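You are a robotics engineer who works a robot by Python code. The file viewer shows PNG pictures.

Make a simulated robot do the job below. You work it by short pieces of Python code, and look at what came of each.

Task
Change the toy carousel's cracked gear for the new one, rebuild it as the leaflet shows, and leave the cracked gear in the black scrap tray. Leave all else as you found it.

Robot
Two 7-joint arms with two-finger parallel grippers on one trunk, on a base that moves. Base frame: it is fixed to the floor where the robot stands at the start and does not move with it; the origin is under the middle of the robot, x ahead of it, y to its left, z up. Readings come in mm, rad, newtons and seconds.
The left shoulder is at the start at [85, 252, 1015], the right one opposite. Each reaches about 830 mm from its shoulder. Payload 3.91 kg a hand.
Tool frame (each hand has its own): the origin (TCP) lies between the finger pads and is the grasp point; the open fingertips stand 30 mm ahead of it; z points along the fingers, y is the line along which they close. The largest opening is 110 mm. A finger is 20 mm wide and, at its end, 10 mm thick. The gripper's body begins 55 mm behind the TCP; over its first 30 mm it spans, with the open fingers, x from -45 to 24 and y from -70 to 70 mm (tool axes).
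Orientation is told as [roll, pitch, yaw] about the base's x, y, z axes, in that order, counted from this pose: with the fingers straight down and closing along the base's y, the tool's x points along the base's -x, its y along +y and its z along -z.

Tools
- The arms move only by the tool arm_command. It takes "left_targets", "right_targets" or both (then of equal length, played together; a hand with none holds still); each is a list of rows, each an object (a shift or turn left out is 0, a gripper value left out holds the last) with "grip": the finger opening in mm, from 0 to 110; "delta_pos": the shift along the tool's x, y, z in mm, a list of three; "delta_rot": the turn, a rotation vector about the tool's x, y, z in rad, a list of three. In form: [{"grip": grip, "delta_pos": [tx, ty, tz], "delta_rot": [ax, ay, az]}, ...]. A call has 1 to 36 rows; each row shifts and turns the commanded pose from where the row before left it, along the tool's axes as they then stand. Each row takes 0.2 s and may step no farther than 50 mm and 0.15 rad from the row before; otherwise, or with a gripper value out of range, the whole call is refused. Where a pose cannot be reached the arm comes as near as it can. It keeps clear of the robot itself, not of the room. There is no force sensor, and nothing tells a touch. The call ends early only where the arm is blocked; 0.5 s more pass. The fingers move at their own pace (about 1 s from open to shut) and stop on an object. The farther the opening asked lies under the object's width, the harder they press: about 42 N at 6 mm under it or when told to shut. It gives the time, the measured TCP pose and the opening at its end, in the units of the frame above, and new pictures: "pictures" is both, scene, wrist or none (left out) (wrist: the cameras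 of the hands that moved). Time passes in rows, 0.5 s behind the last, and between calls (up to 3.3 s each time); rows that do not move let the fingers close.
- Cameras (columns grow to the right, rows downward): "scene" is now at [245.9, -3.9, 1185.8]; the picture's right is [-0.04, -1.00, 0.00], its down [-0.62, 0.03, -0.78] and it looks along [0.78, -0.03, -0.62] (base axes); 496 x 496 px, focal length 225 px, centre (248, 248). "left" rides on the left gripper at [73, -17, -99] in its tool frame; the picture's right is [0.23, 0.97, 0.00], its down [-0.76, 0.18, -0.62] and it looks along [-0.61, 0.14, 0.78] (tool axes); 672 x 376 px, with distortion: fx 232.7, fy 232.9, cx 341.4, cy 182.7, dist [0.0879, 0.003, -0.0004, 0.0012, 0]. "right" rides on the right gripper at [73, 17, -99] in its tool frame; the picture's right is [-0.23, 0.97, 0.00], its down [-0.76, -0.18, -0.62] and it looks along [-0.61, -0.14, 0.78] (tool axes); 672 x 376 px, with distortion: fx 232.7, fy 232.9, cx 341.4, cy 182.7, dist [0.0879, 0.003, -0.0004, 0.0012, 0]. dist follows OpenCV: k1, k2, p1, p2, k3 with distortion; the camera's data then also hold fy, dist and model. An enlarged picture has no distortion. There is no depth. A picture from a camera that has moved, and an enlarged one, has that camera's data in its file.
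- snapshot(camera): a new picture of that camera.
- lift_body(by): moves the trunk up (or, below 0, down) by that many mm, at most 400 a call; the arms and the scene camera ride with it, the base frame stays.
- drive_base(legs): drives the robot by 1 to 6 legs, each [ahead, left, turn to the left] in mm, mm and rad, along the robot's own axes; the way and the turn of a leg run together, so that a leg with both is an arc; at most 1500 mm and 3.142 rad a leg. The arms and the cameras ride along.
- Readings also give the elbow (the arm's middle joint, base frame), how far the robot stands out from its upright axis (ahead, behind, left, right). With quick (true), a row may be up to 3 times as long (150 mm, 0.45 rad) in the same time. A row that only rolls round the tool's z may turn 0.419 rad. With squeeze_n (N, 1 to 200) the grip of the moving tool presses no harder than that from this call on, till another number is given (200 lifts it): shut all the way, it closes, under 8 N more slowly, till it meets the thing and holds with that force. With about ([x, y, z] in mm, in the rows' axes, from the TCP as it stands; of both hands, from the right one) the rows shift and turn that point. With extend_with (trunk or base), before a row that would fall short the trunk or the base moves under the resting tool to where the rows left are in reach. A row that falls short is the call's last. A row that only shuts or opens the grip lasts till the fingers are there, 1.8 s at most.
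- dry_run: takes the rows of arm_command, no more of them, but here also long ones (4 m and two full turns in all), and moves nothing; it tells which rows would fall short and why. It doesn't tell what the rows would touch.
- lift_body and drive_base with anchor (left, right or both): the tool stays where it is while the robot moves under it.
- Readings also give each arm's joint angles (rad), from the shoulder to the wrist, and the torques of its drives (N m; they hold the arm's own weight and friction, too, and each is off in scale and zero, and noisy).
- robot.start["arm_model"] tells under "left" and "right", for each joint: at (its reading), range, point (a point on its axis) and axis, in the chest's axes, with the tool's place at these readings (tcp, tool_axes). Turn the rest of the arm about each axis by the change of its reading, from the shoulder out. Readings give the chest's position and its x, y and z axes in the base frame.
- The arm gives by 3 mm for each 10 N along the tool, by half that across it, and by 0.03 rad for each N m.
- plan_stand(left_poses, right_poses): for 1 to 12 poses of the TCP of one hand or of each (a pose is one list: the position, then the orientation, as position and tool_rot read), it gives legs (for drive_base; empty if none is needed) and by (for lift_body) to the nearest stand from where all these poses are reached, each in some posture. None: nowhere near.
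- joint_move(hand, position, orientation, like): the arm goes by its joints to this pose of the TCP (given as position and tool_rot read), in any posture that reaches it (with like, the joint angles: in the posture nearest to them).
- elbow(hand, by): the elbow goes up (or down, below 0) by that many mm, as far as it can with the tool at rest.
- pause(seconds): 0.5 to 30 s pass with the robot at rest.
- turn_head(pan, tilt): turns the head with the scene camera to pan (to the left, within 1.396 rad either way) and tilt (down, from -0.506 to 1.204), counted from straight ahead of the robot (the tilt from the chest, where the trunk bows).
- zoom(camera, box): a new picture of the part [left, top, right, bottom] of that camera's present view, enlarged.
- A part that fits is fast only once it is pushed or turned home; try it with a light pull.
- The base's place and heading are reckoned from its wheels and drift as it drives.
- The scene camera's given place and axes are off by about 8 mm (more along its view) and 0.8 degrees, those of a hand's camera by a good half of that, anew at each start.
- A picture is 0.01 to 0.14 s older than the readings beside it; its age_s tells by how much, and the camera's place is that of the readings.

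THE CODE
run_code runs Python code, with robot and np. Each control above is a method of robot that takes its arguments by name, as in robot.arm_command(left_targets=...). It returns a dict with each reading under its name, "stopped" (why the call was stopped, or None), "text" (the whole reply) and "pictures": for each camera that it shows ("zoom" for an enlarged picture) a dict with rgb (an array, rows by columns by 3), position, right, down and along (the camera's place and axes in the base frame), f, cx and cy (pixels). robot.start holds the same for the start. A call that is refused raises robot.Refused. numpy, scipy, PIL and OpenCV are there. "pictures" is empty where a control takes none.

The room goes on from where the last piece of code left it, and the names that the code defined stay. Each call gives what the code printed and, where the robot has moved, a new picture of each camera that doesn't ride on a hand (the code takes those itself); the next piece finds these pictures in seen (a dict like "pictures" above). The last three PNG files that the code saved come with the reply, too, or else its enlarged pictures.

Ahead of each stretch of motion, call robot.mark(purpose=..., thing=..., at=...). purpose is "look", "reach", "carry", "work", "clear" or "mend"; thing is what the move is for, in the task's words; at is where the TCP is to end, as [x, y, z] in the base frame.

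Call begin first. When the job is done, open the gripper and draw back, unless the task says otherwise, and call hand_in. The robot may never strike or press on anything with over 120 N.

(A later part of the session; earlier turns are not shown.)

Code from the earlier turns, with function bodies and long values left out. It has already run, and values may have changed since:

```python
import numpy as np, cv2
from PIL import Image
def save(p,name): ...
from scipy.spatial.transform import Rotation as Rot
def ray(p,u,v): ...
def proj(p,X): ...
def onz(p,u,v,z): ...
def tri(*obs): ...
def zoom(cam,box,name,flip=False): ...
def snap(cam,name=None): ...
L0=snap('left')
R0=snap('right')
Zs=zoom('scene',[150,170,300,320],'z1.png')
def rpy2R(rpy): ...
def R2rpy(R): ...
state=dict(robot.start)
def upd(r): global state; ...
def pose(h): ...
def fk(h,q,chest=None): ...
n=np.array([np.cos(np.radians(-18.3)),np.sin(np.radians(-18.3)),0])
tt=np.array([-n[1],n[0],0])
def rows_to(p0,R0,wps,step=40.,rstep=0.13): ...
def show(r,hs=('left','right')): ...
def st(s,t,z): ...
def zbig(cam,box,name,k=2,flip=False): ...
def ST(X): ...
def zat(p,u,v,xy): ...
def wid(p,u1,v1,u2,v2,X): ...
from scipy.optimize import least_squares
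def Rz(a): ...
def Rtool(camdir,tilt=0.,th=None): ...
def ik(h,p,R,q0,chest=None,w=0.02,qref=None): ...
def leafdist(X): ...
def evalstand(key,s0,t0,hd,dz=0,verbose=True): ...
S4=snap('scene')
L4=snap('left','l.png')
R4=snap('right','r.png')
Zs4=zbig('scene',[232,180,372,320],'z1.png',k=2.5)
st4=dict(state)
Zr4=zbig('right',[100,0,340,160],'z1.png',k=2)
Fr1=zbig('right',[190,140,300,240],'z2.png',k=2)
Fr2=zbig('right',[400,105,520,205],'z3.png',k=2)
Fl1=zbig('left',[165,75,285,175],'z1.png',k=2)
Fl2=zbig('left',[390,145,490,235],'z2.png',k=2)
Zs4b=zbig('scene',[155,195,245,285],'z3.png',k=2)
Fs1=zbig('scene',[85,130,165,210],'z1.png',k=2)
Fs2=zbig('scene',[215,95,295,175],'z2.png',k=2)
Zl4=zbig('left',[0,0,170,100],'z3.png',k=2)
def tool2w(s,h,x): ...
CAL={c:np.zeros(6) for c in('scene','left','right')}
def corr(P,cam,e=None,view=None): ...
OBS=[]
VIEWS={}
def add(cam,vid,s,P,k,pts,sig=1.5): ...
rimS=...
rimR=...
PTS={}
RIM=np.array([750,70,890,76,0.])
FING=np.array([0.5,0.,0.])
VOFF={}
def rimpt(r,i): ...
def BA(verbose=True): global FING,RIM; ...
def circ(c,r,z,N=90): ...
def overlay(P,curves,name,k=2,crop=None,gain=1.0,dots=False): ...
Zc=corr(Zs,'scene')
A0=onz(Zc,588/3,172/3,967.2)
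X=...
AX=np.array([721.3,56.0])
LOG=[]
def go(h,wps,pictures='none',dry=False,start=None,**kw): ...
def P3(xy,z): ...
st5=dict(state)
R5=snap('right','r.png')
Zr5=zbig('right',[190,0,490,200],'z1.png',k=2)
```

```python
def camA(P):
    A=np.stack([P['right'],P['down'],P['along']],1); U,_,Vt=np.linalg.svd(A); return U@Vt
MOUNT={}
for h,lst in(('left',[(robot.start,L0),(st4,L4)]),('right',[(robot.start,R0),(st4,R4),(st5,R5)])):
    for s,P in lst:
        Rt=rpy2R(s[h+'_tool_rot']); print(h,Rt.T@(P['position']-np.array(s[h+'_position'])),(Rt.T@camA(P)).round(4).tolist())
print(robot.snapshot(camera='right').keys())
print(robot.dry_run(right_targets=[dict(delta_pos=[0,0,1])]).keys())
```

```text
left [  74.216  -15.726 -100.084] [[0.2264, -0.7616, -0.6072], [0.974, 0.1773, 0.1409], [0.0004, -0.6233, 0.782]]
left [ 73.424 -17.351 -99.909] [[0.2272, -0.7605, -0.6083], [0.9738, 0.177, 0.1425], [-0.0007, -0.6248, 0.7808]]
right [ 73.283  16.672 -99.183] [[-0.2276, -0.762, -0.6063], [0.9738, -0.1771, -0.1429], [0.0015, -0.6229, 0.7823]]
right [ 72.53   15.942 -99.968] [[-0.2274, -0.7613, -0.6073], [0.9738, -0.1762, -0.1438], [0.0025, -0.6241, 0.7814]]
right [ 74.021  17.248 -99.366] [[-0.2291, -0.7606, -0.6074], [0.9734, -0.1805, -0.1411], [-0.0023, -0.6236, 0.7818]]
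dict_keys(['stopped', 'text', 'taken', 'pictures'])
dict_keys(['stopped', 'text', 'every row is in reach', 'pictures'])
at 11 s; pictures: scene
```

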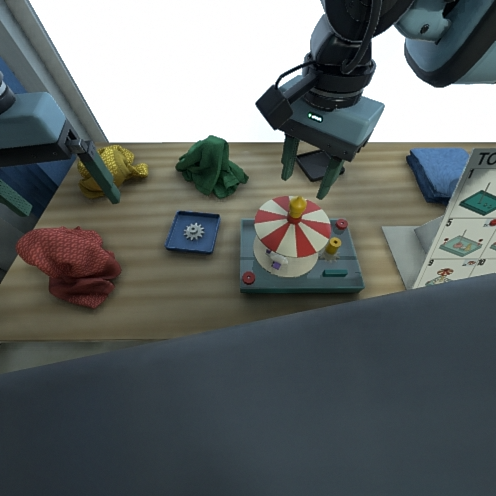

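```python
def orth(A): U,_,Vt=np.linalg.svd(A); return U@Vt
MP={'left':np.array([73.4,-16.7,-99.5]),'right':np.array([73.4,16.7,-99.5])}
MR={'left':orth(np.array([[0.227,-0.7612,-0.6073],[0.9739,0.1774,0.1418],[0,-0.6237,0.7817]])),'right':orth(np.array([[-0.227,-0.7612,-0.6073],[0.9739,-0.1774,-0.1418],[0,-0.6237,0.7817]]))}
def toolfromcam(P,h):
    R=camA(P)@MR[h].T; return np.array(P['position'])-R@MP[h],R
def camfromtool(P,h,p,R,e=None):
    e=CAL[h] if e is None else e
    A=R@MR[h]; pos=p+R@MP[h]+A@e[:3]; B=A@Rot.from_rotvec(e[3:]).as_matrix()
    Q=dict(P); Q.update(position=pos,right=B[:,0],down=B[:,1],along=B[:,2]); return Q
def intool(P,h): return camfromtool(P,h,np.zeros(3),np.eye(3))
VP={}
def BA(verbose=True,only=None):
    global RIM,FING
    OB=[o for o in OBS if only is None or only(o)]
    names=sorted({o[5] for o in OB if isinstance(o[5],str)})
    for nm in names:
        if nm not in PTS:
            ob=[(corr(o[2],o[0]),o[3],o[4]) for o in OB if o[5]==nm]
            PTS[nm]=tri(*ob)[0] if len({(o[0],o[1]) for o in OB if o[5]==nm})>1 else onz(*ob[0],810)
    vs=sorted({(o[0],o[1]) for o in OB}); cams=['scene','left','right']
    base={}
    for o in OB:
        if o[0]!='scene': base[(o[0],o[1])]=toolfromcam(o[2],o[0])
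    x0=np.r_[np.concatenate([CAL[c] for c in cams]),RIM,FING,np.concatenate([PTS[m] for m in names]),np.concatenate([VOFF.get(v,np.zeros(6)) for v in vs])]
    sg={'scene':[6,6,8,.009,.009,.009],'left':[3,3,5,.005,.005,.005],'right':[3,3,5,.005,.005,.005]}
    def un(x):
        C={c:x[6*i:6*i+6] for i,c in enumerate(cams)}; k=26
        Pn={m:x[k+3*i:k+3*i+3] for i,m in enumerate(names)}; k+=3*len(names)
        return C,x[18:23],x[23:26],Pn,{v:x[k+6*i:k+6*i+6] for i,v in enumerate(vs)}
    groups={}
    for o in OB: groups.setdefault((o[0],o[1],id(o[2])),[]).append(o)
    rd={v:(np.array(VIEWS[v][v[0]+'_position']),rpy2R(VIEWS[v][v[0]+'_tool_rot'])) for v in base}
    def tp(v,V): return base[v][0]+V[v][:3],Rot.from_rotvec(V[v][3:]).as_matrix()@base[v][1]
    def f(x,detail=False):
        C,rim,fg,Pn,V=un(x); out=[]; det=[]; T={v:tp(v,V) for v in base}
        for (cam,vid,_),os_ in groups.items():
            s=VIEWS[(cam,vid)]; P=os_[0][2]
            Q=corr(P,cam,C[cam],(np.array(P['position']),V[(cam,vid)])) if cam=='scene' else camfromtool(P,cam,*T[(cam,vid)],C[cam]); X=[]
            for o in os_:
                nm=o[5]
                if isinstance(nm,str): X.append(Pn[nm])
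                elif nm[0]=='rim': X.append(rimpt(rim,nm[1]))
                else:
                    h=nm[1]; p_,R_=T[(h,vid)] if (h,vid) in T else (np.array(s[h+'_position']),rpy2R(s[h+'_tool_rot']))
                    X.append(p_+R_@np.array([np.sign(nm[2])*(10+fg[2]),nm[3]*(s[h+'_grip_width']/2+fg[0]),30+fg[1]]))
            uv=np.atleast_2d(proj(Q,X)); e=(uv-np.array([[o[3],o[4]] for o in os_]))/np.array([[o[6]] for o in os_])
            out.append(e.ravel()); det+=[(cam,vid,o[5],ee.round(1)) for o,ee in zip(os_,e)]
        if detail: return det
        out+=[C[c]/sg[c] for c in cams]+[(fg-[0.5,0,0])/[0.7,0.3,0.5]]+[V[v]/[.6,.6,.6,.0012,.0012,.0012] for v in vs]
        for v in base: out+=[(T[v][0]-rd[v][0])/0.6,Rot.from_matrix(T[v][1]@rd[v][1].T).as_rotvec()/0.0012]
        out+=[(Pn[m]-PTS[m])/300 for m in names]
        return np.concatenate(out)
    s=least_squares(f,x0,x_scale='jac',loss='soft_l1',f_scale=2.5)
    C,RIM,FING,Pn,V=un(s.x); CAL.update(C); PTS.update(Pn); VOFF.update(V); VP.update({v:tp(v,V) for v in base})
    cov=np.linalg.pinv(s.jac.T@s.jac); sd=np.sqrt(np.diag(cov)); SC,Sr,Sf,SP,_=un(sd)
    if verbose:
        print('cost',round(s.cost,1),'n',len(s.fun)-len(s.x))
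        for c in cams: print(c,C[c][:3].round(1),np.degrees(C[c][3:]).round(2),'+-',SC[c][:3].round(1),np.degrees(SC[c][3:]).round(2))
        print('rim',RIM.round(2),Sr.round(2),'fing',FING.round(2),Sf.round(2))
        for m in names: print(m,Pn[m].round(1),'+-',SP[m].round(1),'st',ST(Pn[m]))
        for v in base: print(v,VP[v][0].round(1),'vs cam',(VP[v][0]-base[v][0]).round(1),'vs read',(VP[v][0]-rd[v][0]).round(1))
        print('bad',[d for d in f(s.x,True) if np.abs(d[3]).max()>2.5])
def assoc(cam,P,k,pts,cands):
    Q=corr(P,cam); out={}
    for u,v in pts:
        d={nm:np.linalg.norm(proj(Q,X)*k-[u,v]) for nm,X in cands.items()}; nm=min(d,key=d.get); out[nm]=(u,v); print(nm,round(d[nm],1),end='; ')
    print(); return out
rimc=lambda:{('rim',i):rimpt(RIM,i) for i in range(12)}
pts=assoc('right',Zr5,2,[(546,21),(894,78),(974,234),(964,395),(773,586),(649,600),(524,557),(428,461),(380,315),(415,151)],rimc())
add('right',5,st5,Zr5,2,{**pts,'tip':(682,487),'nutR':(594,650),'wFR':(233,451),'wBL':(1101,167),('f','right',10,1):(837,470),('f','right',10,-1):(502,541)},2)
BA()
```

```text
('rim', 7) 7.2; ('rim', 9) 7.7; ('rim', 10) 7.3; ('rim', 11) 6.2; ('rim', 1) 4.9; ('rim', 2) 6.9; ('rim', 3) 5.1; ('rim', 4) 5.2; ('rim', 5) 4.7; ('rim', 6) 4.3; 
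cost 33.1 n 151
scene [ 5.7 10.8  4.8] [-0.21  0.06 -0.19] +- [1.2 1.1 1. ] [0.16 0.16 0.13]
left [ 2.8 -5.2  1.8] [ 0.05 -0.17  0.18] +- [0.6 0.5 0.6] [0.18 0.21 0.09]
right [ 0.   0.2 -8.9] [-0.02  0.18 -0.2 ] +- [0.4 0.4 0.6] [0.13 0.14 0.09]
rim [721.52  55.27 893.01  74.52  -0.33] [0.52 0.72 1.27 0.32 0.  ] fing [ 0.83 -0.03 -0.39] [0.18 0.3  0.09]
knob [696.7 -60.5 804.6] +- [107.5 153.5 234.3] st [680.4 161.3 804.6]
ngear [859.3 247.  784.1] +- [1.5 0.7 2.4] st [738.3 504.3 784.1]
nutL [676.1 161.8 811.8] +- [0.8 0.7 2.5] st [591.1 365.9 811.8]
nutR [ 736.6 -101.   810.8] +- [1.1 2.4 3. ] st [731.1 135.4 810.8]
tip [721.2  55.6 967.3] +- [0.6 0.8 1.3] st [667.2 279.2 967.3]
wBL [842.4 123.6 792.7] +- [1.4 0.9 2.4] st [760.9 381.9 792.7]
wFL [666. 185. 791.] +- [0.8 0.7 2.9] st [574.2 384.8 791. ]
wFR [579.8 -69.  789.5] +- [0.9 1.7 2.6] st [572.2 116.5 789.5]
('right', 4) [ 735.1  206.4 1109.2] vs cam [-0.4  0.6 -0.3] vs read [ 0.3 -0.6  0.2]
('left', 4) [ 784.7  392.5 1031.4] vs cam [-0.1  0.3 -0.2] vs read [-0.  -0.2  0.3]
('right', 5) [ 720.6   54.4 1021.4] vs cam [ 0.  -0.5  0.1] vs read [ 0.2  0.4 -0. ]
bad []
at 11 s; pictures: none, as the robot has not moved
```

```python
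AX=np.array([721.35,55.45])
TOYBOX=[232,190,372,305]
REF0=robot.zoom(camera='scene',box=TOYBOX)['pictures']['zoom']
r=go('right',[dict(p=P3(AX,975),R=Rtool(140),grip=44,step=25),dict(p=P3(AX,964),n=1)],start=VP[('right',5)])
st6=dict(state)
Zr6=zbig('right',[170,30,530,240],'z1.png',k=2)
Q=intool(Zr6,'right')
def tcirc(x,y,r,z): return circ((x,y),r,z)
overlay(Q,[tcirc(0,0,15,964-943),tcirc(0,0,15,964-954),tcirc(0,0,3,964-967.3),tcirc(0,0,13.5,964-925),tcirc(0,0,74.5,964-893)],'z1.png',k=2,dots=True)
print(toolfromcam(Zr6,'right')[0])
```

```text
3 rows; t 12.3 err [-1.4  1.6 -2.4] rot [-0.006  0.001  0.003]
right [720.   57.1 961.6] [-0.004 -0.005 -1.015] grip 44.6 q [ 2.24  0.72 -1.62  2.05 -1.44  1.57 -0.93] elb [ 585. -217. 1150.]
   elbow st [ 623.4  -22.1 1150.2] leaf 160 chest [360.9, 265.9, 1118.1]
[721.387  55.947 961.638]
at 12 s; pictures: scene, z1.png
```

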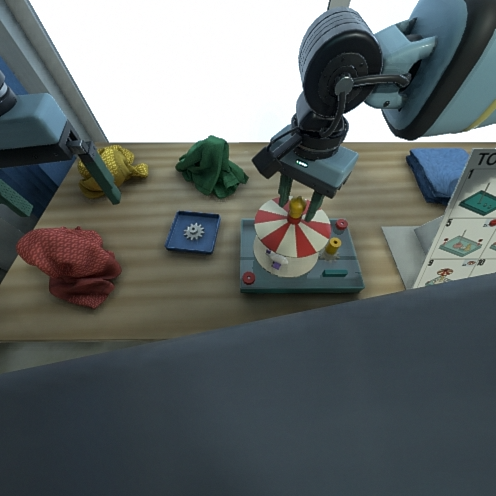

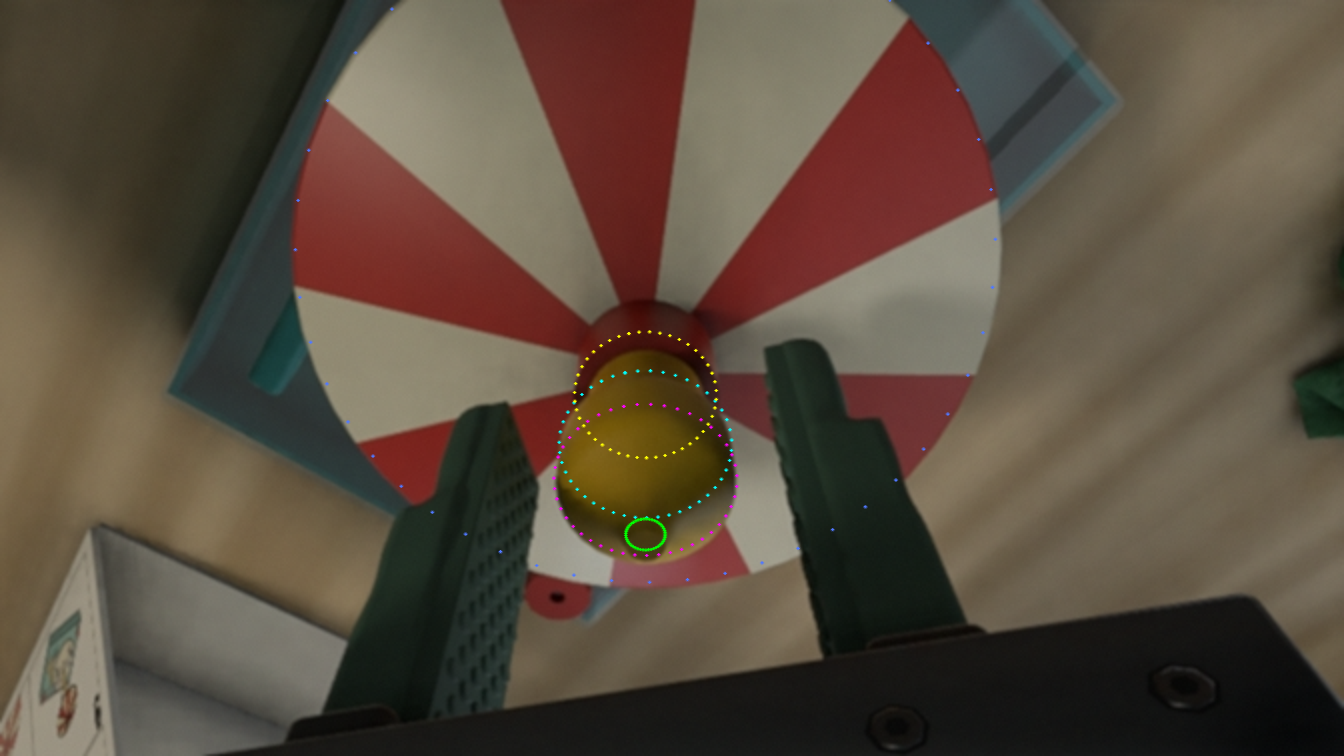

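```python
pts=assoc('right',Zr6,2,[(328,103),(910,18),(998,198),(972,376),(749,573),(611,585),(357,443),(294,285)],rimc())
add('right',6,st6,Zr6,2,{**pts,'nutR':(557,598),'wFR':(167,392),'wBL':(1120,102),('f','right',10,1):(765,349),('f','right',10,-1):(507,402)},2)
BA()
p,R=VP[('right',6)]; print('finial in tool',R.T@(P3(PTS['tip'],948)-p), R2rpy(R))
```

```text
('rim', 6) 1.7; ('rim', 9) 2.4; ('rim', 10) 2.5; ('rim', 11) 2.5; ('rim', 1) 2.1; ('rim', 2) 2.6; ('rim', 4) 0.6; ('rim', 5) 2.8; 
cost 43.2 n 183
scene [ 5.6 10.9  4.9] [-0.2   0.05 -0.18] +- [1.2 1.1 1. ] [0.15 0.15 0.12]
left [ 2.8 -5.2  1.8] [ 0.05 -0.17  0.18] +- [0.6 0.5 0.5] [0.17 0.19 0.09]
right [ 0.   0.3 -8.9] [ 0.01  0.17 -0.19] +- [0.4 0.4 0.6] [0.11 0.12 0.08]
rim [721.21  55.72 893.48  74.38  -0.33] [0.4  0.57 1.03 0.27 0.  ] fing [ 0.84 -0.03 -0.39] [0.16 0.3  0.09]
knob [696.7 -60.3 804.5] +- [107.5 153.4 234.3] st [680.4 161.5 804.5]
ngear [859.1 247.1 784.4] +- [1.3 0.6 2.2] st [738.1 504.3 784.4]
nutL [675.9 162.  812.5] +- [0.7 0.6 2.3] st [590.8 366.1 812.5]
nutR [ 736.3 -100.3  811.6] +- [0.9 2.  2.5] st [730.5 136.  811.6]
tip [720.9  55.9 967.5] +- [0.5 0.7 1.2] st [666.9 279.5 967.5]
wBL [842.3 123.8 792.9] +- [1.2 0.7 2.1] st [760.8 382.  792.9]
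wFL [665.8 185.3 791.8] +- [0.8 0.6 2.7] st [573.9 384.9 791.8]
wFR [579.8 -68.1 790.6] +- [0.8 1.4 2. ] st [571.8 117.4 790.6]
('right', 4) [ 735.1  206.5 1109.1] vs cam [-0.4  0.6 -0.4] vs read [ 0.3 -0.5  0.1]
('left', 4) [ 784.6  392.5 1031.4] vs cam [-0.1  0.4 -0.2] vs read [-0.1 -0.2  0.3]
('right', 5) [ 720.5   54.6 1021.4] vs cam [-0.2 -0.3  0.1] vs read [ 0.1  0.6 -0. ]
('right', 6) [721.   56.2 961.7] vs cam [-0.4  0.2  0. ] vs read [ 1.  -0.9  0.1]
bad []
finial in tool [-0.128 -0.13  13.679] [-0.004 -0.004 -1.016]
at 12 s; pictures: none, as the robot has not moved
```

```python
TB=[160,140,376,356]
REF=robot.zoom(camera='scene',box=TB)['pictures']['zoom']
def patchshift(A,B,uv,h=14):
    u,v=int(uv[0]),int(uv[1]); a=cv2.GaussianBlur(A.astype(np.float32),(0,0),0.8); b=cv2.GaussianBlur(B.astype(np.float32),(0,0),0.8)
    T=a[v-h:v+h,u-h:u+h]; m=14; S=b[v-h-m:v+h+m,u-h-m:u+h+m]
    if S.shape[:2]!=(2*(h+m),2*(h+m)): return np.array([np.nan,np.nan]),0
    res=cv2.matchTemplate(S,T,cv2.TM_CCOEFF_NORMED); j,i=np.unravel_index(res.argmax(),res.shape)
    if not(0<i<2*m and 0<j<2*m): return np.array([np.nan,np.nan]),0
    dx=0.5*(res[j,i-1]-res[j,i+1])/(res[j,i-1]-2*res[j,i]+res[j,i+1]); dy=0.5*(res[j-1,i]-res[j+1,i])/(res[j-1,i]-2*res[j,i]+res[j+1,i])
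    return np.array([i-m+dx,j-m+dy]),float(res.max())
TRK={'wFL':PTS['wFL'].copy(),'wFR':PTS['wFR'].copy(),'wBL':PTS['wBL'].copy(),'wBR':PTS['wFR']+PTS['wBL']-PTS['wFL']}
for nm,(u,v) in dict(blueFL=(166,247),blueFR=(212,252),blueBR=(220,214),green=(220,197),leafoot=(0,0)).items():
    if u: TRK[nm]=onz(corr(S4,'scene'),u,v,772)
def track(name=None):
    B=robot.zoom(camera='scene',box=TB)['pictures']['zoom']; Q=corr(REF,'scene'); out={}
    for nm,X in TRK.items():
        uv=proj(Q,X); d,c=patchshift(REF['rgb'],B['rgb'],uv,h=12 if nm=='blueFL' else 14)
        if c>0.7: out[nm]=(ST(onz(Q,*(uv+d),X[2])*100)-ST(X*100))[:2]/100; print(nm,out[nm].round(2),round(c,2),end=' | ')
    print()
    Image.fromarray(B['rgb']).resize((992,992),Image.BICUBIC).save(name or 'trk.png')
    return out
GR={}
robot.mark(purpose='work',thing='finial',at=[721,56,1000])
r=upd(robot.arm_command(right_targets=[dict(grip=0)])); show(r,('right',))
GR['finial']=dict(vp=VP[('right',6)],read=pose('right'))
Zg=zbig('right',[170,30,530,240],'z1.png',k=2); GR['finial']['pic']=Zg; track()
r=upd(robot.arm_command(right_targets=[dict(delta_pos=[0,0,-3]),dict(delta_pos=[0,0,-3])])); show(r,('right',)); print(r['right_joint torques'])
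a=zbig('right',[170,30,530,240],'z2.png',k=2); track()
```

```text
right [719.9  57.  961.7] [-0.005 -0.001 -1.019] grip 27.8 q [ 2.24  0.72 -1.62  2.05 -1.44  1.57 -0.93] elb [ 578. -218. 1152.]
wFL [-0.02 -0.09] 1.0 | wBL [-0.09 -0.14] 1.0 | wBR [-0.07 -0.13] 1.0 | blueFR [ 0.04 -0.11] 1.0 | blueBR [ 0.05 -0.17] 1.0 | green [-0.14 -0.27] 1.0 | 
right [721.4  54.6 962. ] [-0.003 -0.001 -1.02 ] grip 27.7 q [ 2.24  0.72 -1.62  2.06 -1.44  1.57 -0.93] elb [ 577. -218. 1152.]
[18.68, -0.58, 10.3, -1.16, -0.25, -0.13, 0.29]
wFL [0.57 0.72] 0.99 | wBL [1.05 0.38] 1.0 | wBR [ 0.33 -0.56] 0.98 | blueFR [-0.15  0.18] 1.0 | blueBR [-0.19  0.33] 1.0 | green [-0.13  0.26] 1.0 |
at 14 s; pictures: scene, z1.png, z2.png, trk.png
```

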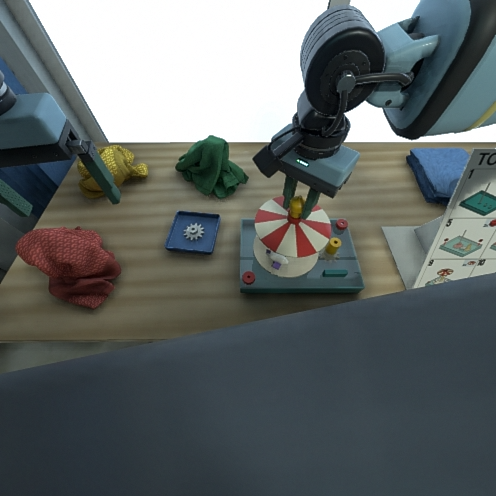

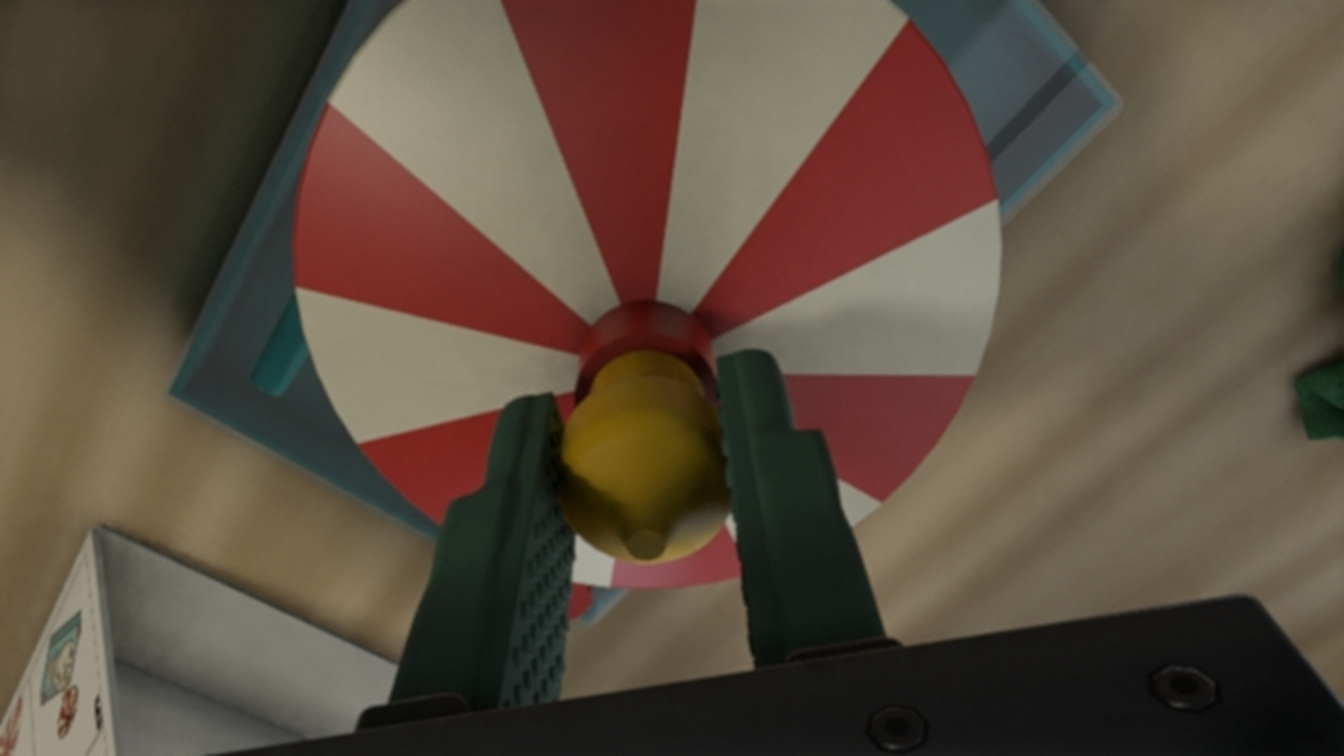

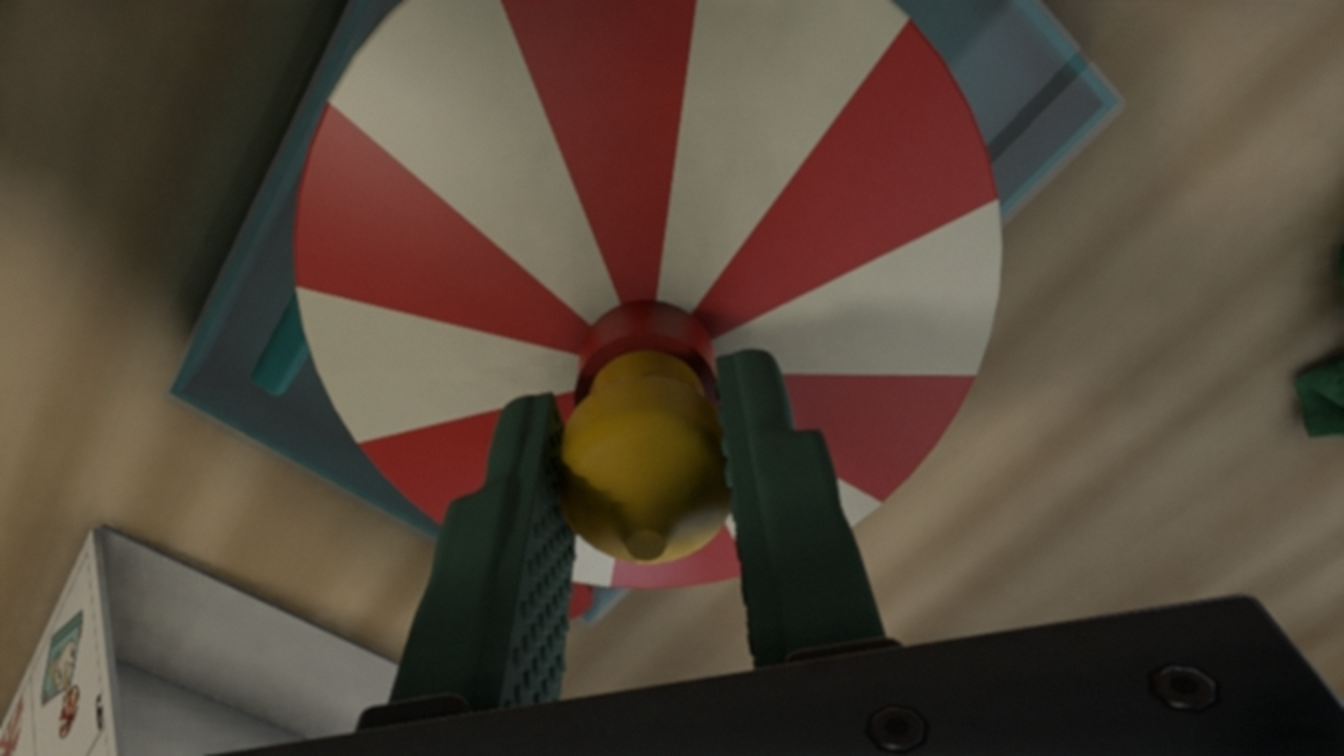

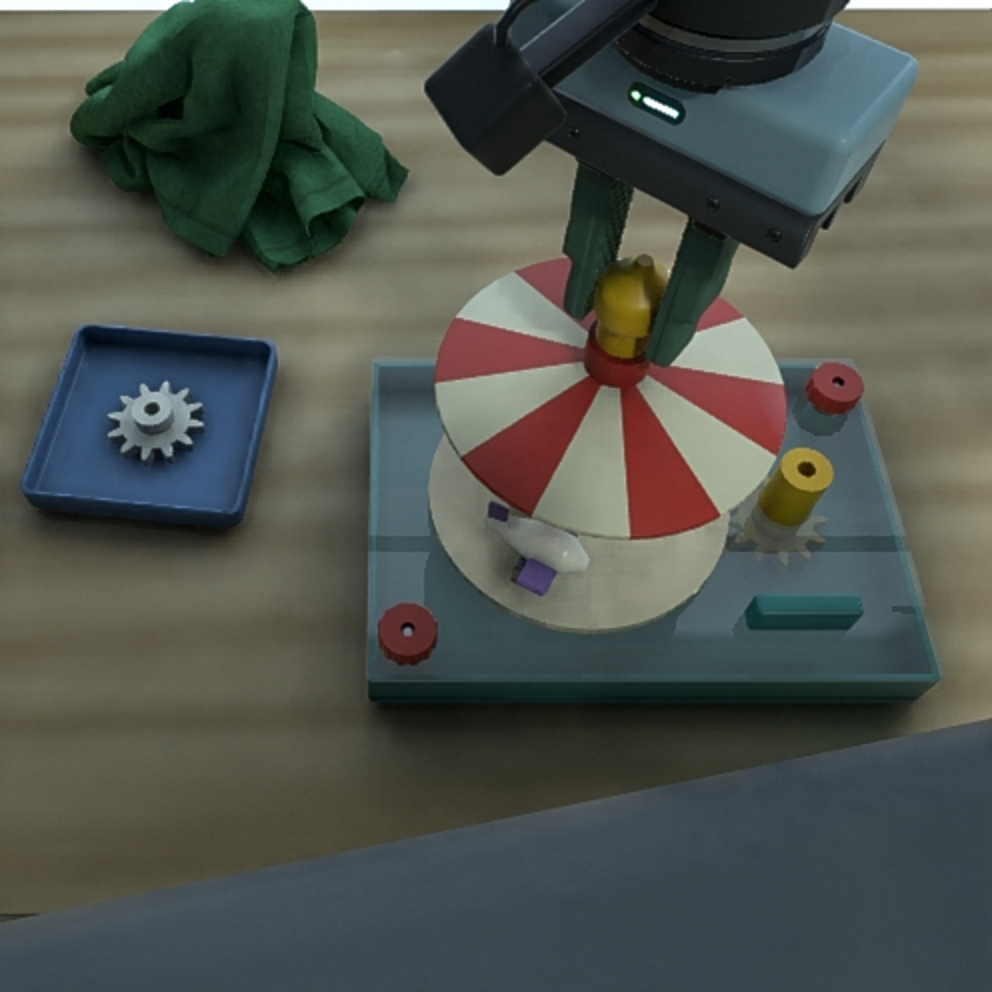

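```python
def jac(h,q):
    P,Rq,pts,axs=fk(h,q); return np.vstack([np.cross(axs,(P-pts)/1000).T,axs.T])
q=np.array(state['right_joint angles']); J=jac('right',q)
t0=np.array(st6['right_joint torques']); t1=np.array(state['right_joint torques'])
print(t0,t1,np.array(st5['right_joint torques']))
print('J z row',J[2].round(3)); print('F',np.linalg.lstsq(J[:3].T,t1-t0,rcond=None)[0])
B=robot.zoom(camera='right',box=[170,30,530,240])['pictures']['zoom']
for nm,uv in dict(wFR=(86,197),wBL=(560,52),leaf=(50,265),cloth=(640,190),rim=(455,30),edge=(60,60)).items():
    print(nm,patchshift(Zg['rgb'],B['rgb'],uv,h=14))
print(toolfromcam(Zg,'right')[0],toolfromcam(B,'right')[0])
C0=robot.zoom(camera='scene',box=TOYBOX)['pictures']['zoom']
for nm,uv in dict(FLtop=(32,355),FLbot=(36,380),frontbot=(200,370),nutL=(60,325),nutR=(388,132),tab=(335,305),BL=(36,112),knob=(366,200)).items():
    print(nm,patchshift(REF0['rgb'],C0['rgb'],uv,h=14))
Image.fromarray(np.vstack([REF0['rgb'][280:420],C0['rgb'][280:420]])).resize((1488,840),Image.BICUBIC).save('z1.png')
```

```text
[14.53  0.34  5.87 -0.45 -0.01  0.11  0.35] [18.68 -0.58 10.3  -1.16 -0.25 -0.13  0.29] [13.36 -0.34  5.67 -1.46 -0.2   0.06  0.25]
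J z row [ 0.368  0.015  0.313 -0.041  0.    -0.    -0.   ]
F [ 1.875  2.963 11.344]
wFR (array([ 0.526, -0.388]), 0.9972907900810242)
wBL (array([ 0.827, -0.313]), 0.9939393997192383)
leaf (array([0.533, 0.096]), 0.9820336103439331)
cloth (array([ 0.066, -1.661]), 0.997699499130249)
rim (array([0.158, 0.014]), 0.9983888268470764)
edge (array([3.946, 0.638]), 0.8522436618804932)
[721.268  57.098 961.652] [721.897  55.378 962.486]
FLtop (array([-0.419, -0.826]), 0.9853421449661255)
FLbot (array([-0.607, -1.16 ]), 0.9813913106918335)
frontbot (array([-1.336, -0.455]), 0.858222484588623)
nutL (array([-0.595, -0.686]), 0.9904888868331909)
nutR (array([0.233, 0.199]), 0.9764251708984375)
tab (array([-0.3  ,  0.477]), 0.9700494408607483)
BL (array([nan, nan]), 0)
knob (array([0.262, 0.309]), 0.9905076026916504)
at 14 s; pictures: z1.png
```

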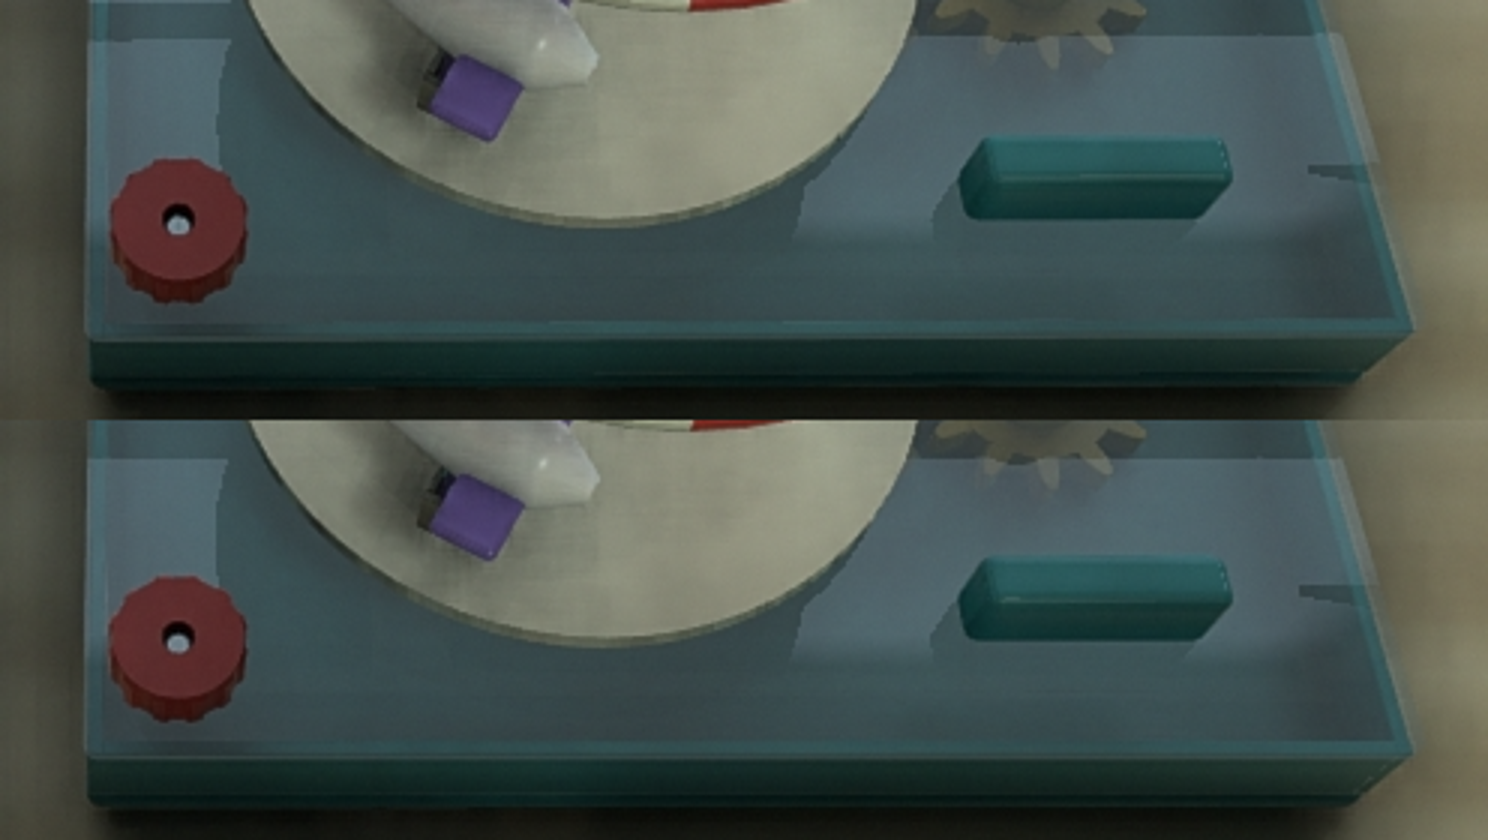

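```python
def boxcurve(lo,hi):
    c=[[lo[0],lo[1],lo[2]],[hi[0],lo[1],lo[2]],[hi[0],hi[1],lo[2]],[lo[0],hi[1],lo[2]]]; d=[[x,y,hi[2]] for x,y,_ in c]
    return np.array([c[0],c[1],c[2],c[3],c[0],d[0],d[1],c[1],d[1],d[2],c[2],d[2],d[3],c[3],d[3],d[0]],float)
Zh=robot.zoom(camera='scene',box=[235,70,385,220])['pictures']['zoom']; Q=corr(Zh,'scene')
p,R=toolfromcam(B,'right'); W=lambda X:X@R.T+p
cam=boxcurve([-17,-17,-30],[17,17,5])@MR['right'].T+MP['right']
overlay(Q,[W(boxcurve([-25,-58,-110],[24,58,-55])),W(cam),W(circ((0,0),36,-115)),W(circ((0,0),36,-150)),W(boxcurve([-45,-70,-85],[24,70,-55]))],'z1.png',k=2.5)
```

```text
at 14 s; pictures: z1.png
```

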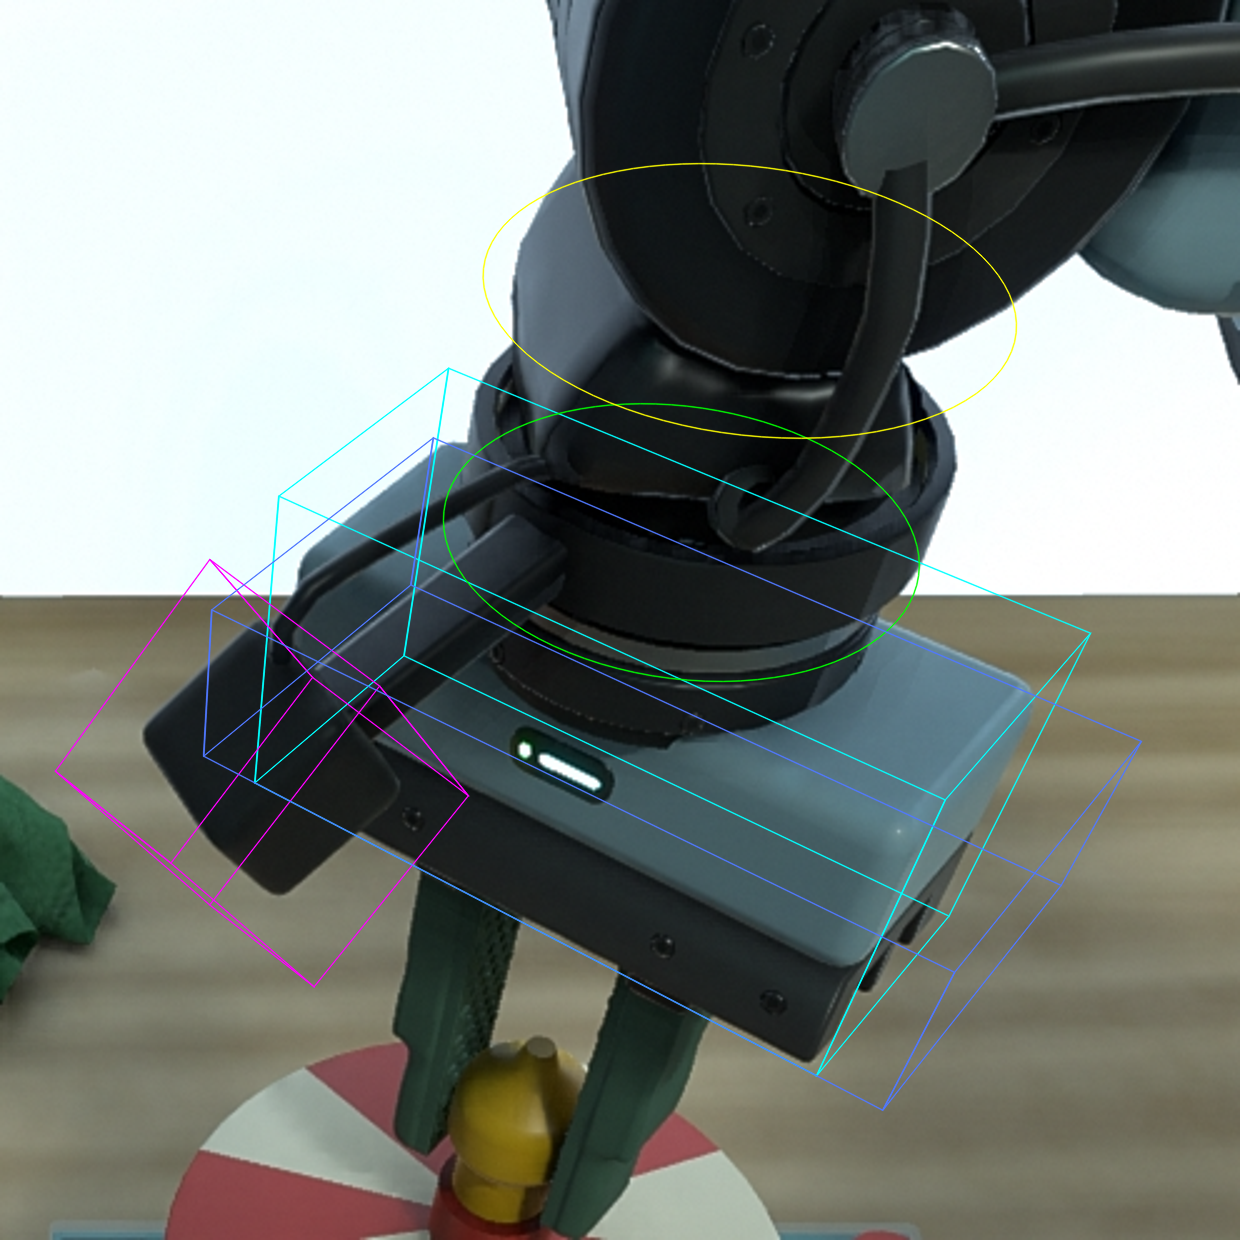

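```python
def boxpts(lo,hi,d=5.):
    g=[np.linspace(lo[i],hi[i],max(2,int(np.ceil((hi[i]-lo[i])/d))+1)) for i in range(3)]
    X=np.stack(np.meshgrid(*g,indexing='ij'),-1).reshape(-1,3)
    return X[np.any(np.isclose(X,lo)|np.isclose(X,hi),axis=1)]
def handpts(h,g):
    P={}; f=[]
    for sg_ in(1,-1):
        for lo,hi in(([-10,g/2,8],[10,g/2+10.5,30]),([-10,g/2,-40],[10,g/2+15,8]),([-11,g/2,-55],[11,g/2+18,-40])):
            f.append(boxpts(lo,hi,2.5)*[1,sg_,1])
    P['finger']=np.vstack(f); w=max(57,g/2+16)
    P['body']=np.vstack([boxpts([-45,-w,-85],[24,w,-55]),boxpts([-26,-57,-97],[26,57,-85])])
    P['cam']=boxpts([-16,-16,-32],[16,16,4])@MR[h].T+MP[h]
    P['wrist']=np.vstack([circ((0,0),r_,z_,40) for r_,z_ in((38,-100),(38,-110),(40,-120),(45,-135),(52,-150),(60,-170),(62,-190),(55,-220))])
    return P
def toST(X): return np.stack([X@n,X@tt,X[:,2]],1)
def sd_cyl(c,r,z0,z1):
    def f(X):
        a=np.hypot(X[:,0]-c[0],X[:,1]-c[1])-r; b=np.maximum(z0-X[:,2],X[:,2]-z1)
        return np.hypot(np.maximum(a,0),np.maximum(b,0))+np.minimum(np.maximum(a,b),0)
    return f
def sd_box(lo,hi,c=(0,0),ang=0):
    lo=np.array(lo,float); hi=np.array(hi,float); A=Rz(np.radians(ang))
    def f(X):
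        Y=(X-[c[0],c[1],0])@A; q=np.maximum(lo-Y,Y-hi); return np.linalg.norm(np.maximum(q,0),axis=1)+np.minimum(q.max(1),0)
    return f
def sd_leaf(X):
    a=np.array([545,762.]); b=np.array([715,1035.]); p=X[:,[0,2]]; k=np.clip((p-a)@(b-a)/((b-a)@(b-a)),0,1)
    return np.hypot(np.linalg.norm(p-a-k[:,None]*(b-a),axis=1),np.maximum(0,X[:,1]-5))
axs=ST(P3(AX,0))[:2]
OB={'table':sd_box([465,-600,700],[1200,930,763]),'base':sd_box([571,114,760],[762,386,794.5]),'canopy':sd_cyl(axs,75,889,897),'canopy2':sd_cyl(axs,45,889,909),'canhub':sd_cyl(axs,14,905,925),
 'shaft':sd_cyl(axs,4.5,790,942),'sleeve':sd_cyl(axs,11,829,905),'plat':sd_cyl(axs,75,800,805.5),'hub':sd_cyl(axs,14,800,829),'knob':sd_cyl((665,167),13,790,835),
 'nutL':sd_cyl((591,366),13.5,790,812),'nutR':sd_cyl((730.5,136),13.5,790,812),'tab':sd_box([598,155,790],[612,210,812]),'leaf':sd_leaf,
 'blue':sd_box([680,450,760],[800,565,780]),'red':sd_box([540,650,760],[760,900,830]),'green':sd_box([880,360,760],[1080,560,860])}
for k_,a_ in enumerate((147,30,274)): OB['plane%d'%k_]=sd_box([26,-28,805],[80,26,853],axs,a_)
def clear(h,wps,g0=None,start=None,skip=(),thr=15,extra=None,other=True):
    p,R=pose(h) if start is None else start; g=state[h+'_grip_width'] if g0 is None else g0
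    rows,_,_=rows_to(p,R,wps); best={}; o='left' if h=='right' else 'right'
    from scipy.spatial import cKDTree
    po,Ro=pose(o); T=cKDTree(np.vstack(list(handpts(o,state[o+'_grip_width']).values()))@Ro.T+po)
    for i,row in enumerate(rows):
        for fr in(0.5,1):
            pi=p+R@np.array(row['delta_pos'])*fr; Ri=R@Rot.from_rotvec(np.array(row['delta_rot'])*fr).as_matrix()
            if 'grip' in row: g+=np.clip(row['grip']-g,-10,10)
            HP=handpts(h,g)
            if extra is not None: HP['load']=extra
            for part,X in HP.items():
                Wd=X@Ri.T+pi; Y=toST(Wd)
                for nm,f in OB.items():
                    if nm in skip: continue
                    d=f(Y).min()
                    if d<best.get((part,nm),(1e9,))[0]: best[(part,nm)]=(round(float(d),1),i)
                if other:
                    d=T.query(Wd[::3])[0].min()
                    if d<best.get((part,o),(1e9,))[0]: best[(part,o)]=(round(float(d),1),i)
        p,R=pi,Ri
    print(len(rows),'rows; close:',{k:v for k,v in sorted(best.items(),key=lambda x:x[1]) if v[0]<thr or (k[1]==o and v[0]<50)})
def at(X,R,x): return np.array(X,float)-R@np.array(x,float)
Rp=Rtool(90,35)
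wp=[dict(p=at(st(671,372,825),Rp,[10,0,30]),R=Rp,grip=80)]
clear('left',wp+[dict(p=at(st(671,365,795),Rp,[10,0,30]),step=10)])
robot.mark(purpose='reach',thing='carousel base',at=[float(x) for x in at(st(671,365,795),Rp,[10,0,30])])
go('left',wp,dry=True)
```

```text
19 rows; close: {('finger', 'base'): (0.5, 18), ('finger', 'plat'): (3.6, 18), ('finger', 'plane0'): (4.7, 18), ('finger', 'plane1'): (7.4, 18), ('finger', 'nutL'): (13.2, 18), ('body', 'canopy'): (14.6, 18)}
DRY 15 every row is in reach
at 14 s; pictures: scene
```

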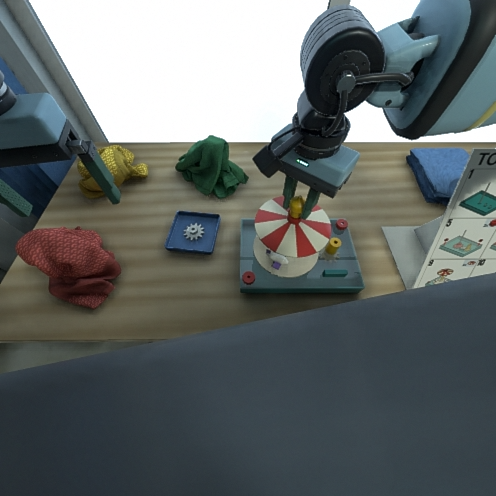

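```python
r=go('left',wp)
st7=dict(state); L7=snap('left','l.png')
Zl7=zbig('left',[150,20,530,240],'z1.png',k=2)
```

```text
15 rows; t 17.5 err [0.3 0.9 0.2] rot [ 0.003 -0.005  0.001]
left [757.  152.  855.5] [ 0.005 -0.606 -1.892] grip 79.9 q [ 1.65  0.33 -1.32  1.7   1.45 -1.17 -0.5 ] elb [718. 553. 979.]
   elbow st [507.4 750.7 979.3] leaf 758 chest [360.9, 265.5, 1117.3]
at 17 s; pictures: scene, l.png, z1.png
```

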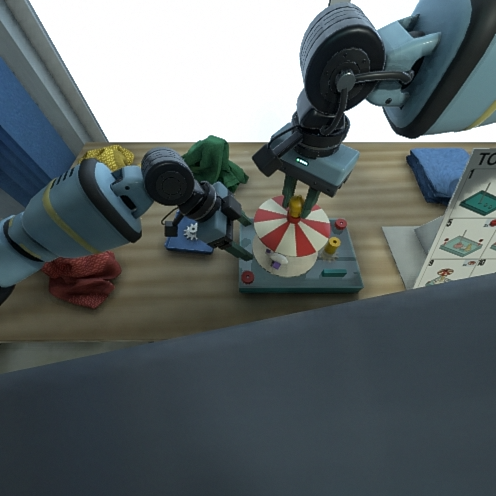

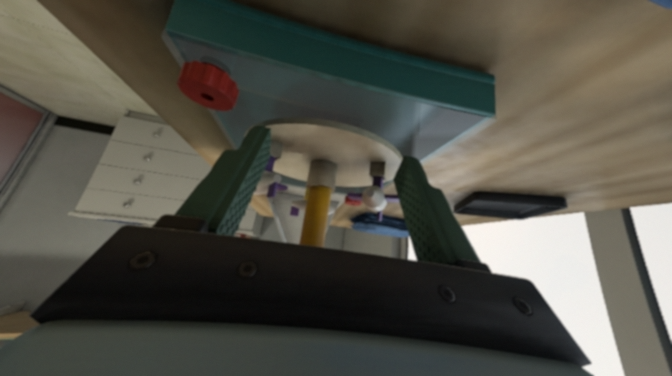

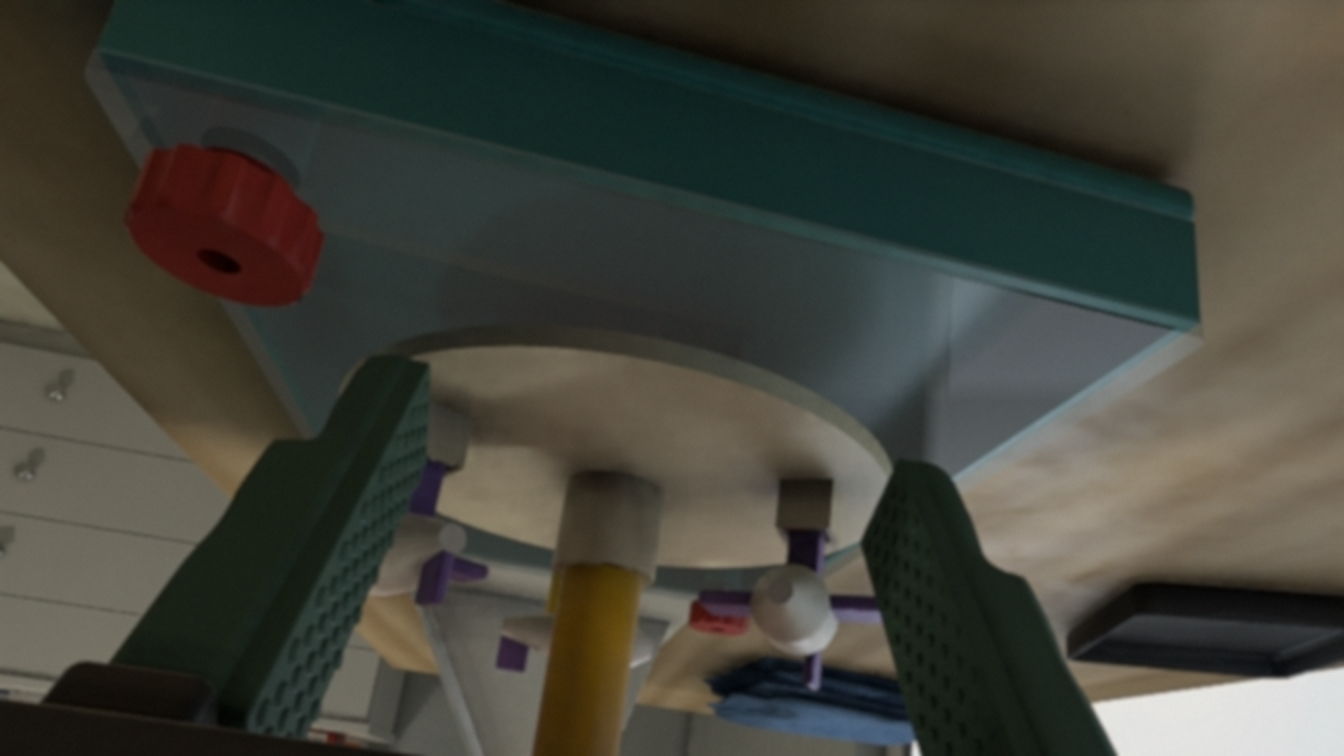

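```python
def bestpose(h,P,s=None):
    s=state if s is None else s
    p1,R1=toolfromcam(P,h); p2=np.array(s[h+'_position']); R2=rpy2R(s[h+'_tool_rot'])
    return (p1+p2)/2, orth(R1+R2)
p,R=bestpose('left',Zl7); Q=camfromtool(Zl7,'left',p,R)
def stbox(lo,hi): return np.array([st(*x) for x in boxcurve(lo,hi)])
overlay(Q,[stbox([573.5,116,763],[761.5,383.5,792.5]),circ(PTS['nutL'],13,812.5),circ(AX,75,806),circ(AX,14,806),circ(AX,14,830),circ(AX,75,802)],'z1.png',k=2,gain=1.4)
for nm,(u,v) in dict(wFL=(97,50),wBL=(1199,322),cFL=(85,75),cBL=(1202,341),botBL=(1191,192)).items():
    X=PTS['wFL'] if 'FL' in nm else PTS['wBL']; print(nm,zat(Q,u/2,v/2,X))
print('nutL',zat(Q,219/2,261/2,PTS['nutL']))
```

```text
wFL (np.float64(791.0), 0.7)
wBL (np.float64(792.3), 2.9)
cFL (np.float64(796.0), 0.5)
cBL (np.float64(796.3), 3.2)
botBL (np.float64(763.2), 3.1)
nutL (np.float64(811.0), 0.6)
at 17 s; pictures: z1.png
```

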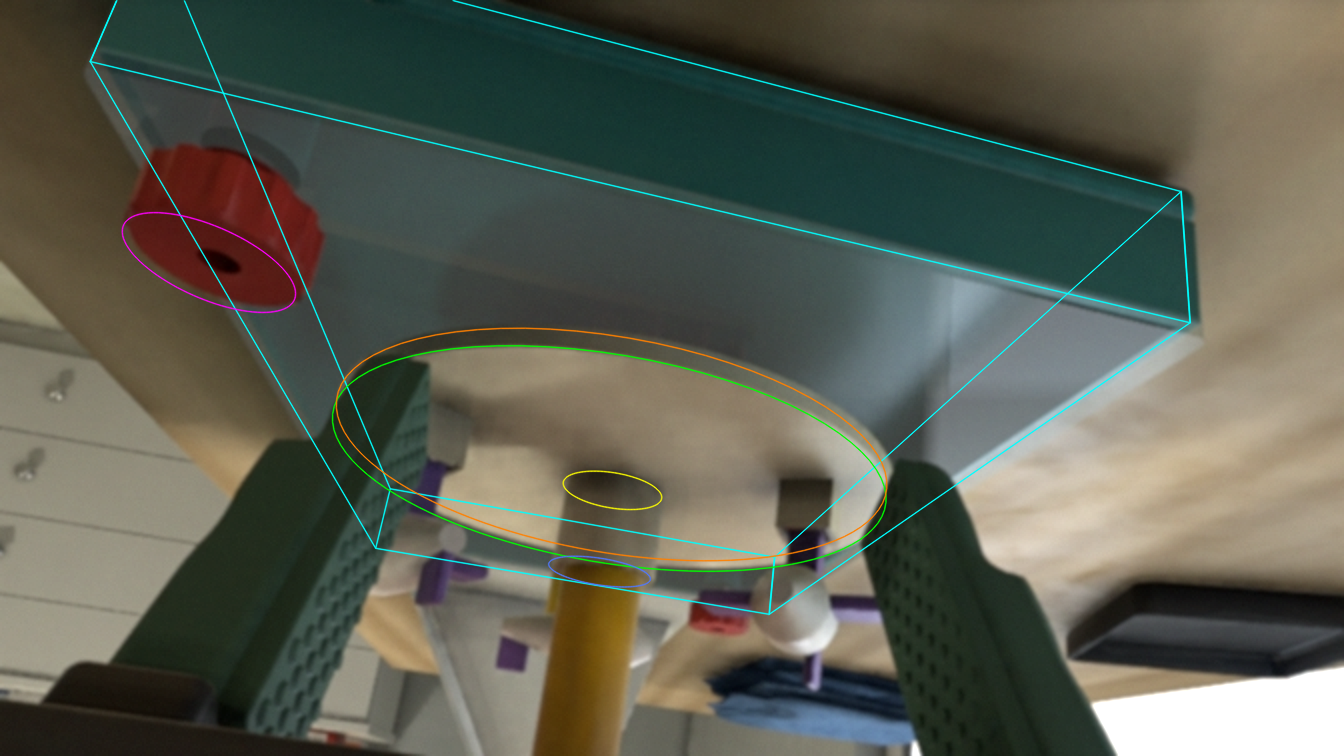

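```python
def force(h,t0):
    q=np.array(state[h+'_joint angles']); J=jac(h,q); return np.linalg.lstsq(J[:3].T,np.array(state[h+'_joint torques'])-np.array(t0),rcond=None)[0].round(1)
robot.mark(purpose='work',thing='carousel base',at=[float(x) for x in at(st(671,365,795),Rp,[10,0,30])])
tl0=state['left_joint torques']; tr0=st6['right_joint torques']
r=go('left',[dict(p=at(st(671,365,799),Rp,[10,0,30]),R=Rp,step=14),dict(p=at(st(671,365,787),Rp,[10,0,30]),step=4)],start=(p,R))
print('F left',force('left',tl0),'F right',force('right',tr0)); show(r); track()
robot.mark(purpose='work',thing='finial',at=[721,56,1000])
r=upd(robot.arm_command(right_targets=[dict(delta_pos=[0,0,-2.5]),dict(delta_pos=[0,0,-2.5])])); show(r); print('F left',force('left',tl0),'F right',force('right',tr0))
a=zbig('right',[170,30,530,240],'z2.png',k=2); track()
```

```text
5 rows; t 18.7 err [ 0.8 -0.4  7.7] rot [-0.015  0.004 -0.002]
left [755.3 144.  825. ] [ 0.001 -0.626 -1.893] grip 79.8 q [ 1.59  0.31 -1.34  1.65  1.42 -1.12 -0.55] elb [707. 549. 961.]
   elbow st [499.1 743.6 961.2] leaf 751 chest [360.8, 265.6, 1116.4]
F left [  1.7  -1.1 -11.5] F right [-3.8 -4.4 15.2]
left [755.3 144.  825. ] [ 0.001 -0.626 -1.893] grip 79.8 q [ 1.59  0.31 -1.34  1.65  1.42 -1.12 -0.55] elb [707. 549. 961.]
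right [722.2  57.6 960.5] [-0.005 -0.006 -1.019] grip 27.7 q [ 2.24  0.71 -1.62  2.05 -1.44  1.57 -0.93] elb [ 582. -214. 1151.]
wFL [0.51 1.68] 0.92 | wBR [0.84 1.08] 0.99 | blueFR [-1.33  6.2 ] 0.77 | 
left [753.9 142.4 825.1] [-0.002 -0.629 -1.892] grip 79.8 q [ 1.59  0.31 -1.34  1.66  1.42 -1.12 -0.55] elb [711. 549. 961.]
right [722.1  56.2 961.5] [-0.007 -0.003 -1.021] grip 27.7 q [ 2.24  0.72 -1.62  2.05 -1.44  1.57 -0.93] elb [ 584. -219. 1149.]
F left [  2.1   0.9 -11.6] F right [-2.7 -3.8 26.1]
wFL [0.21 0.24] 0.92 | wBR [ 1.44 -0.66] 0.99 | blueFR [-1.75  6.26] 0.8 |
at 20 s; pictures: scene, z2.png, trk.png
```

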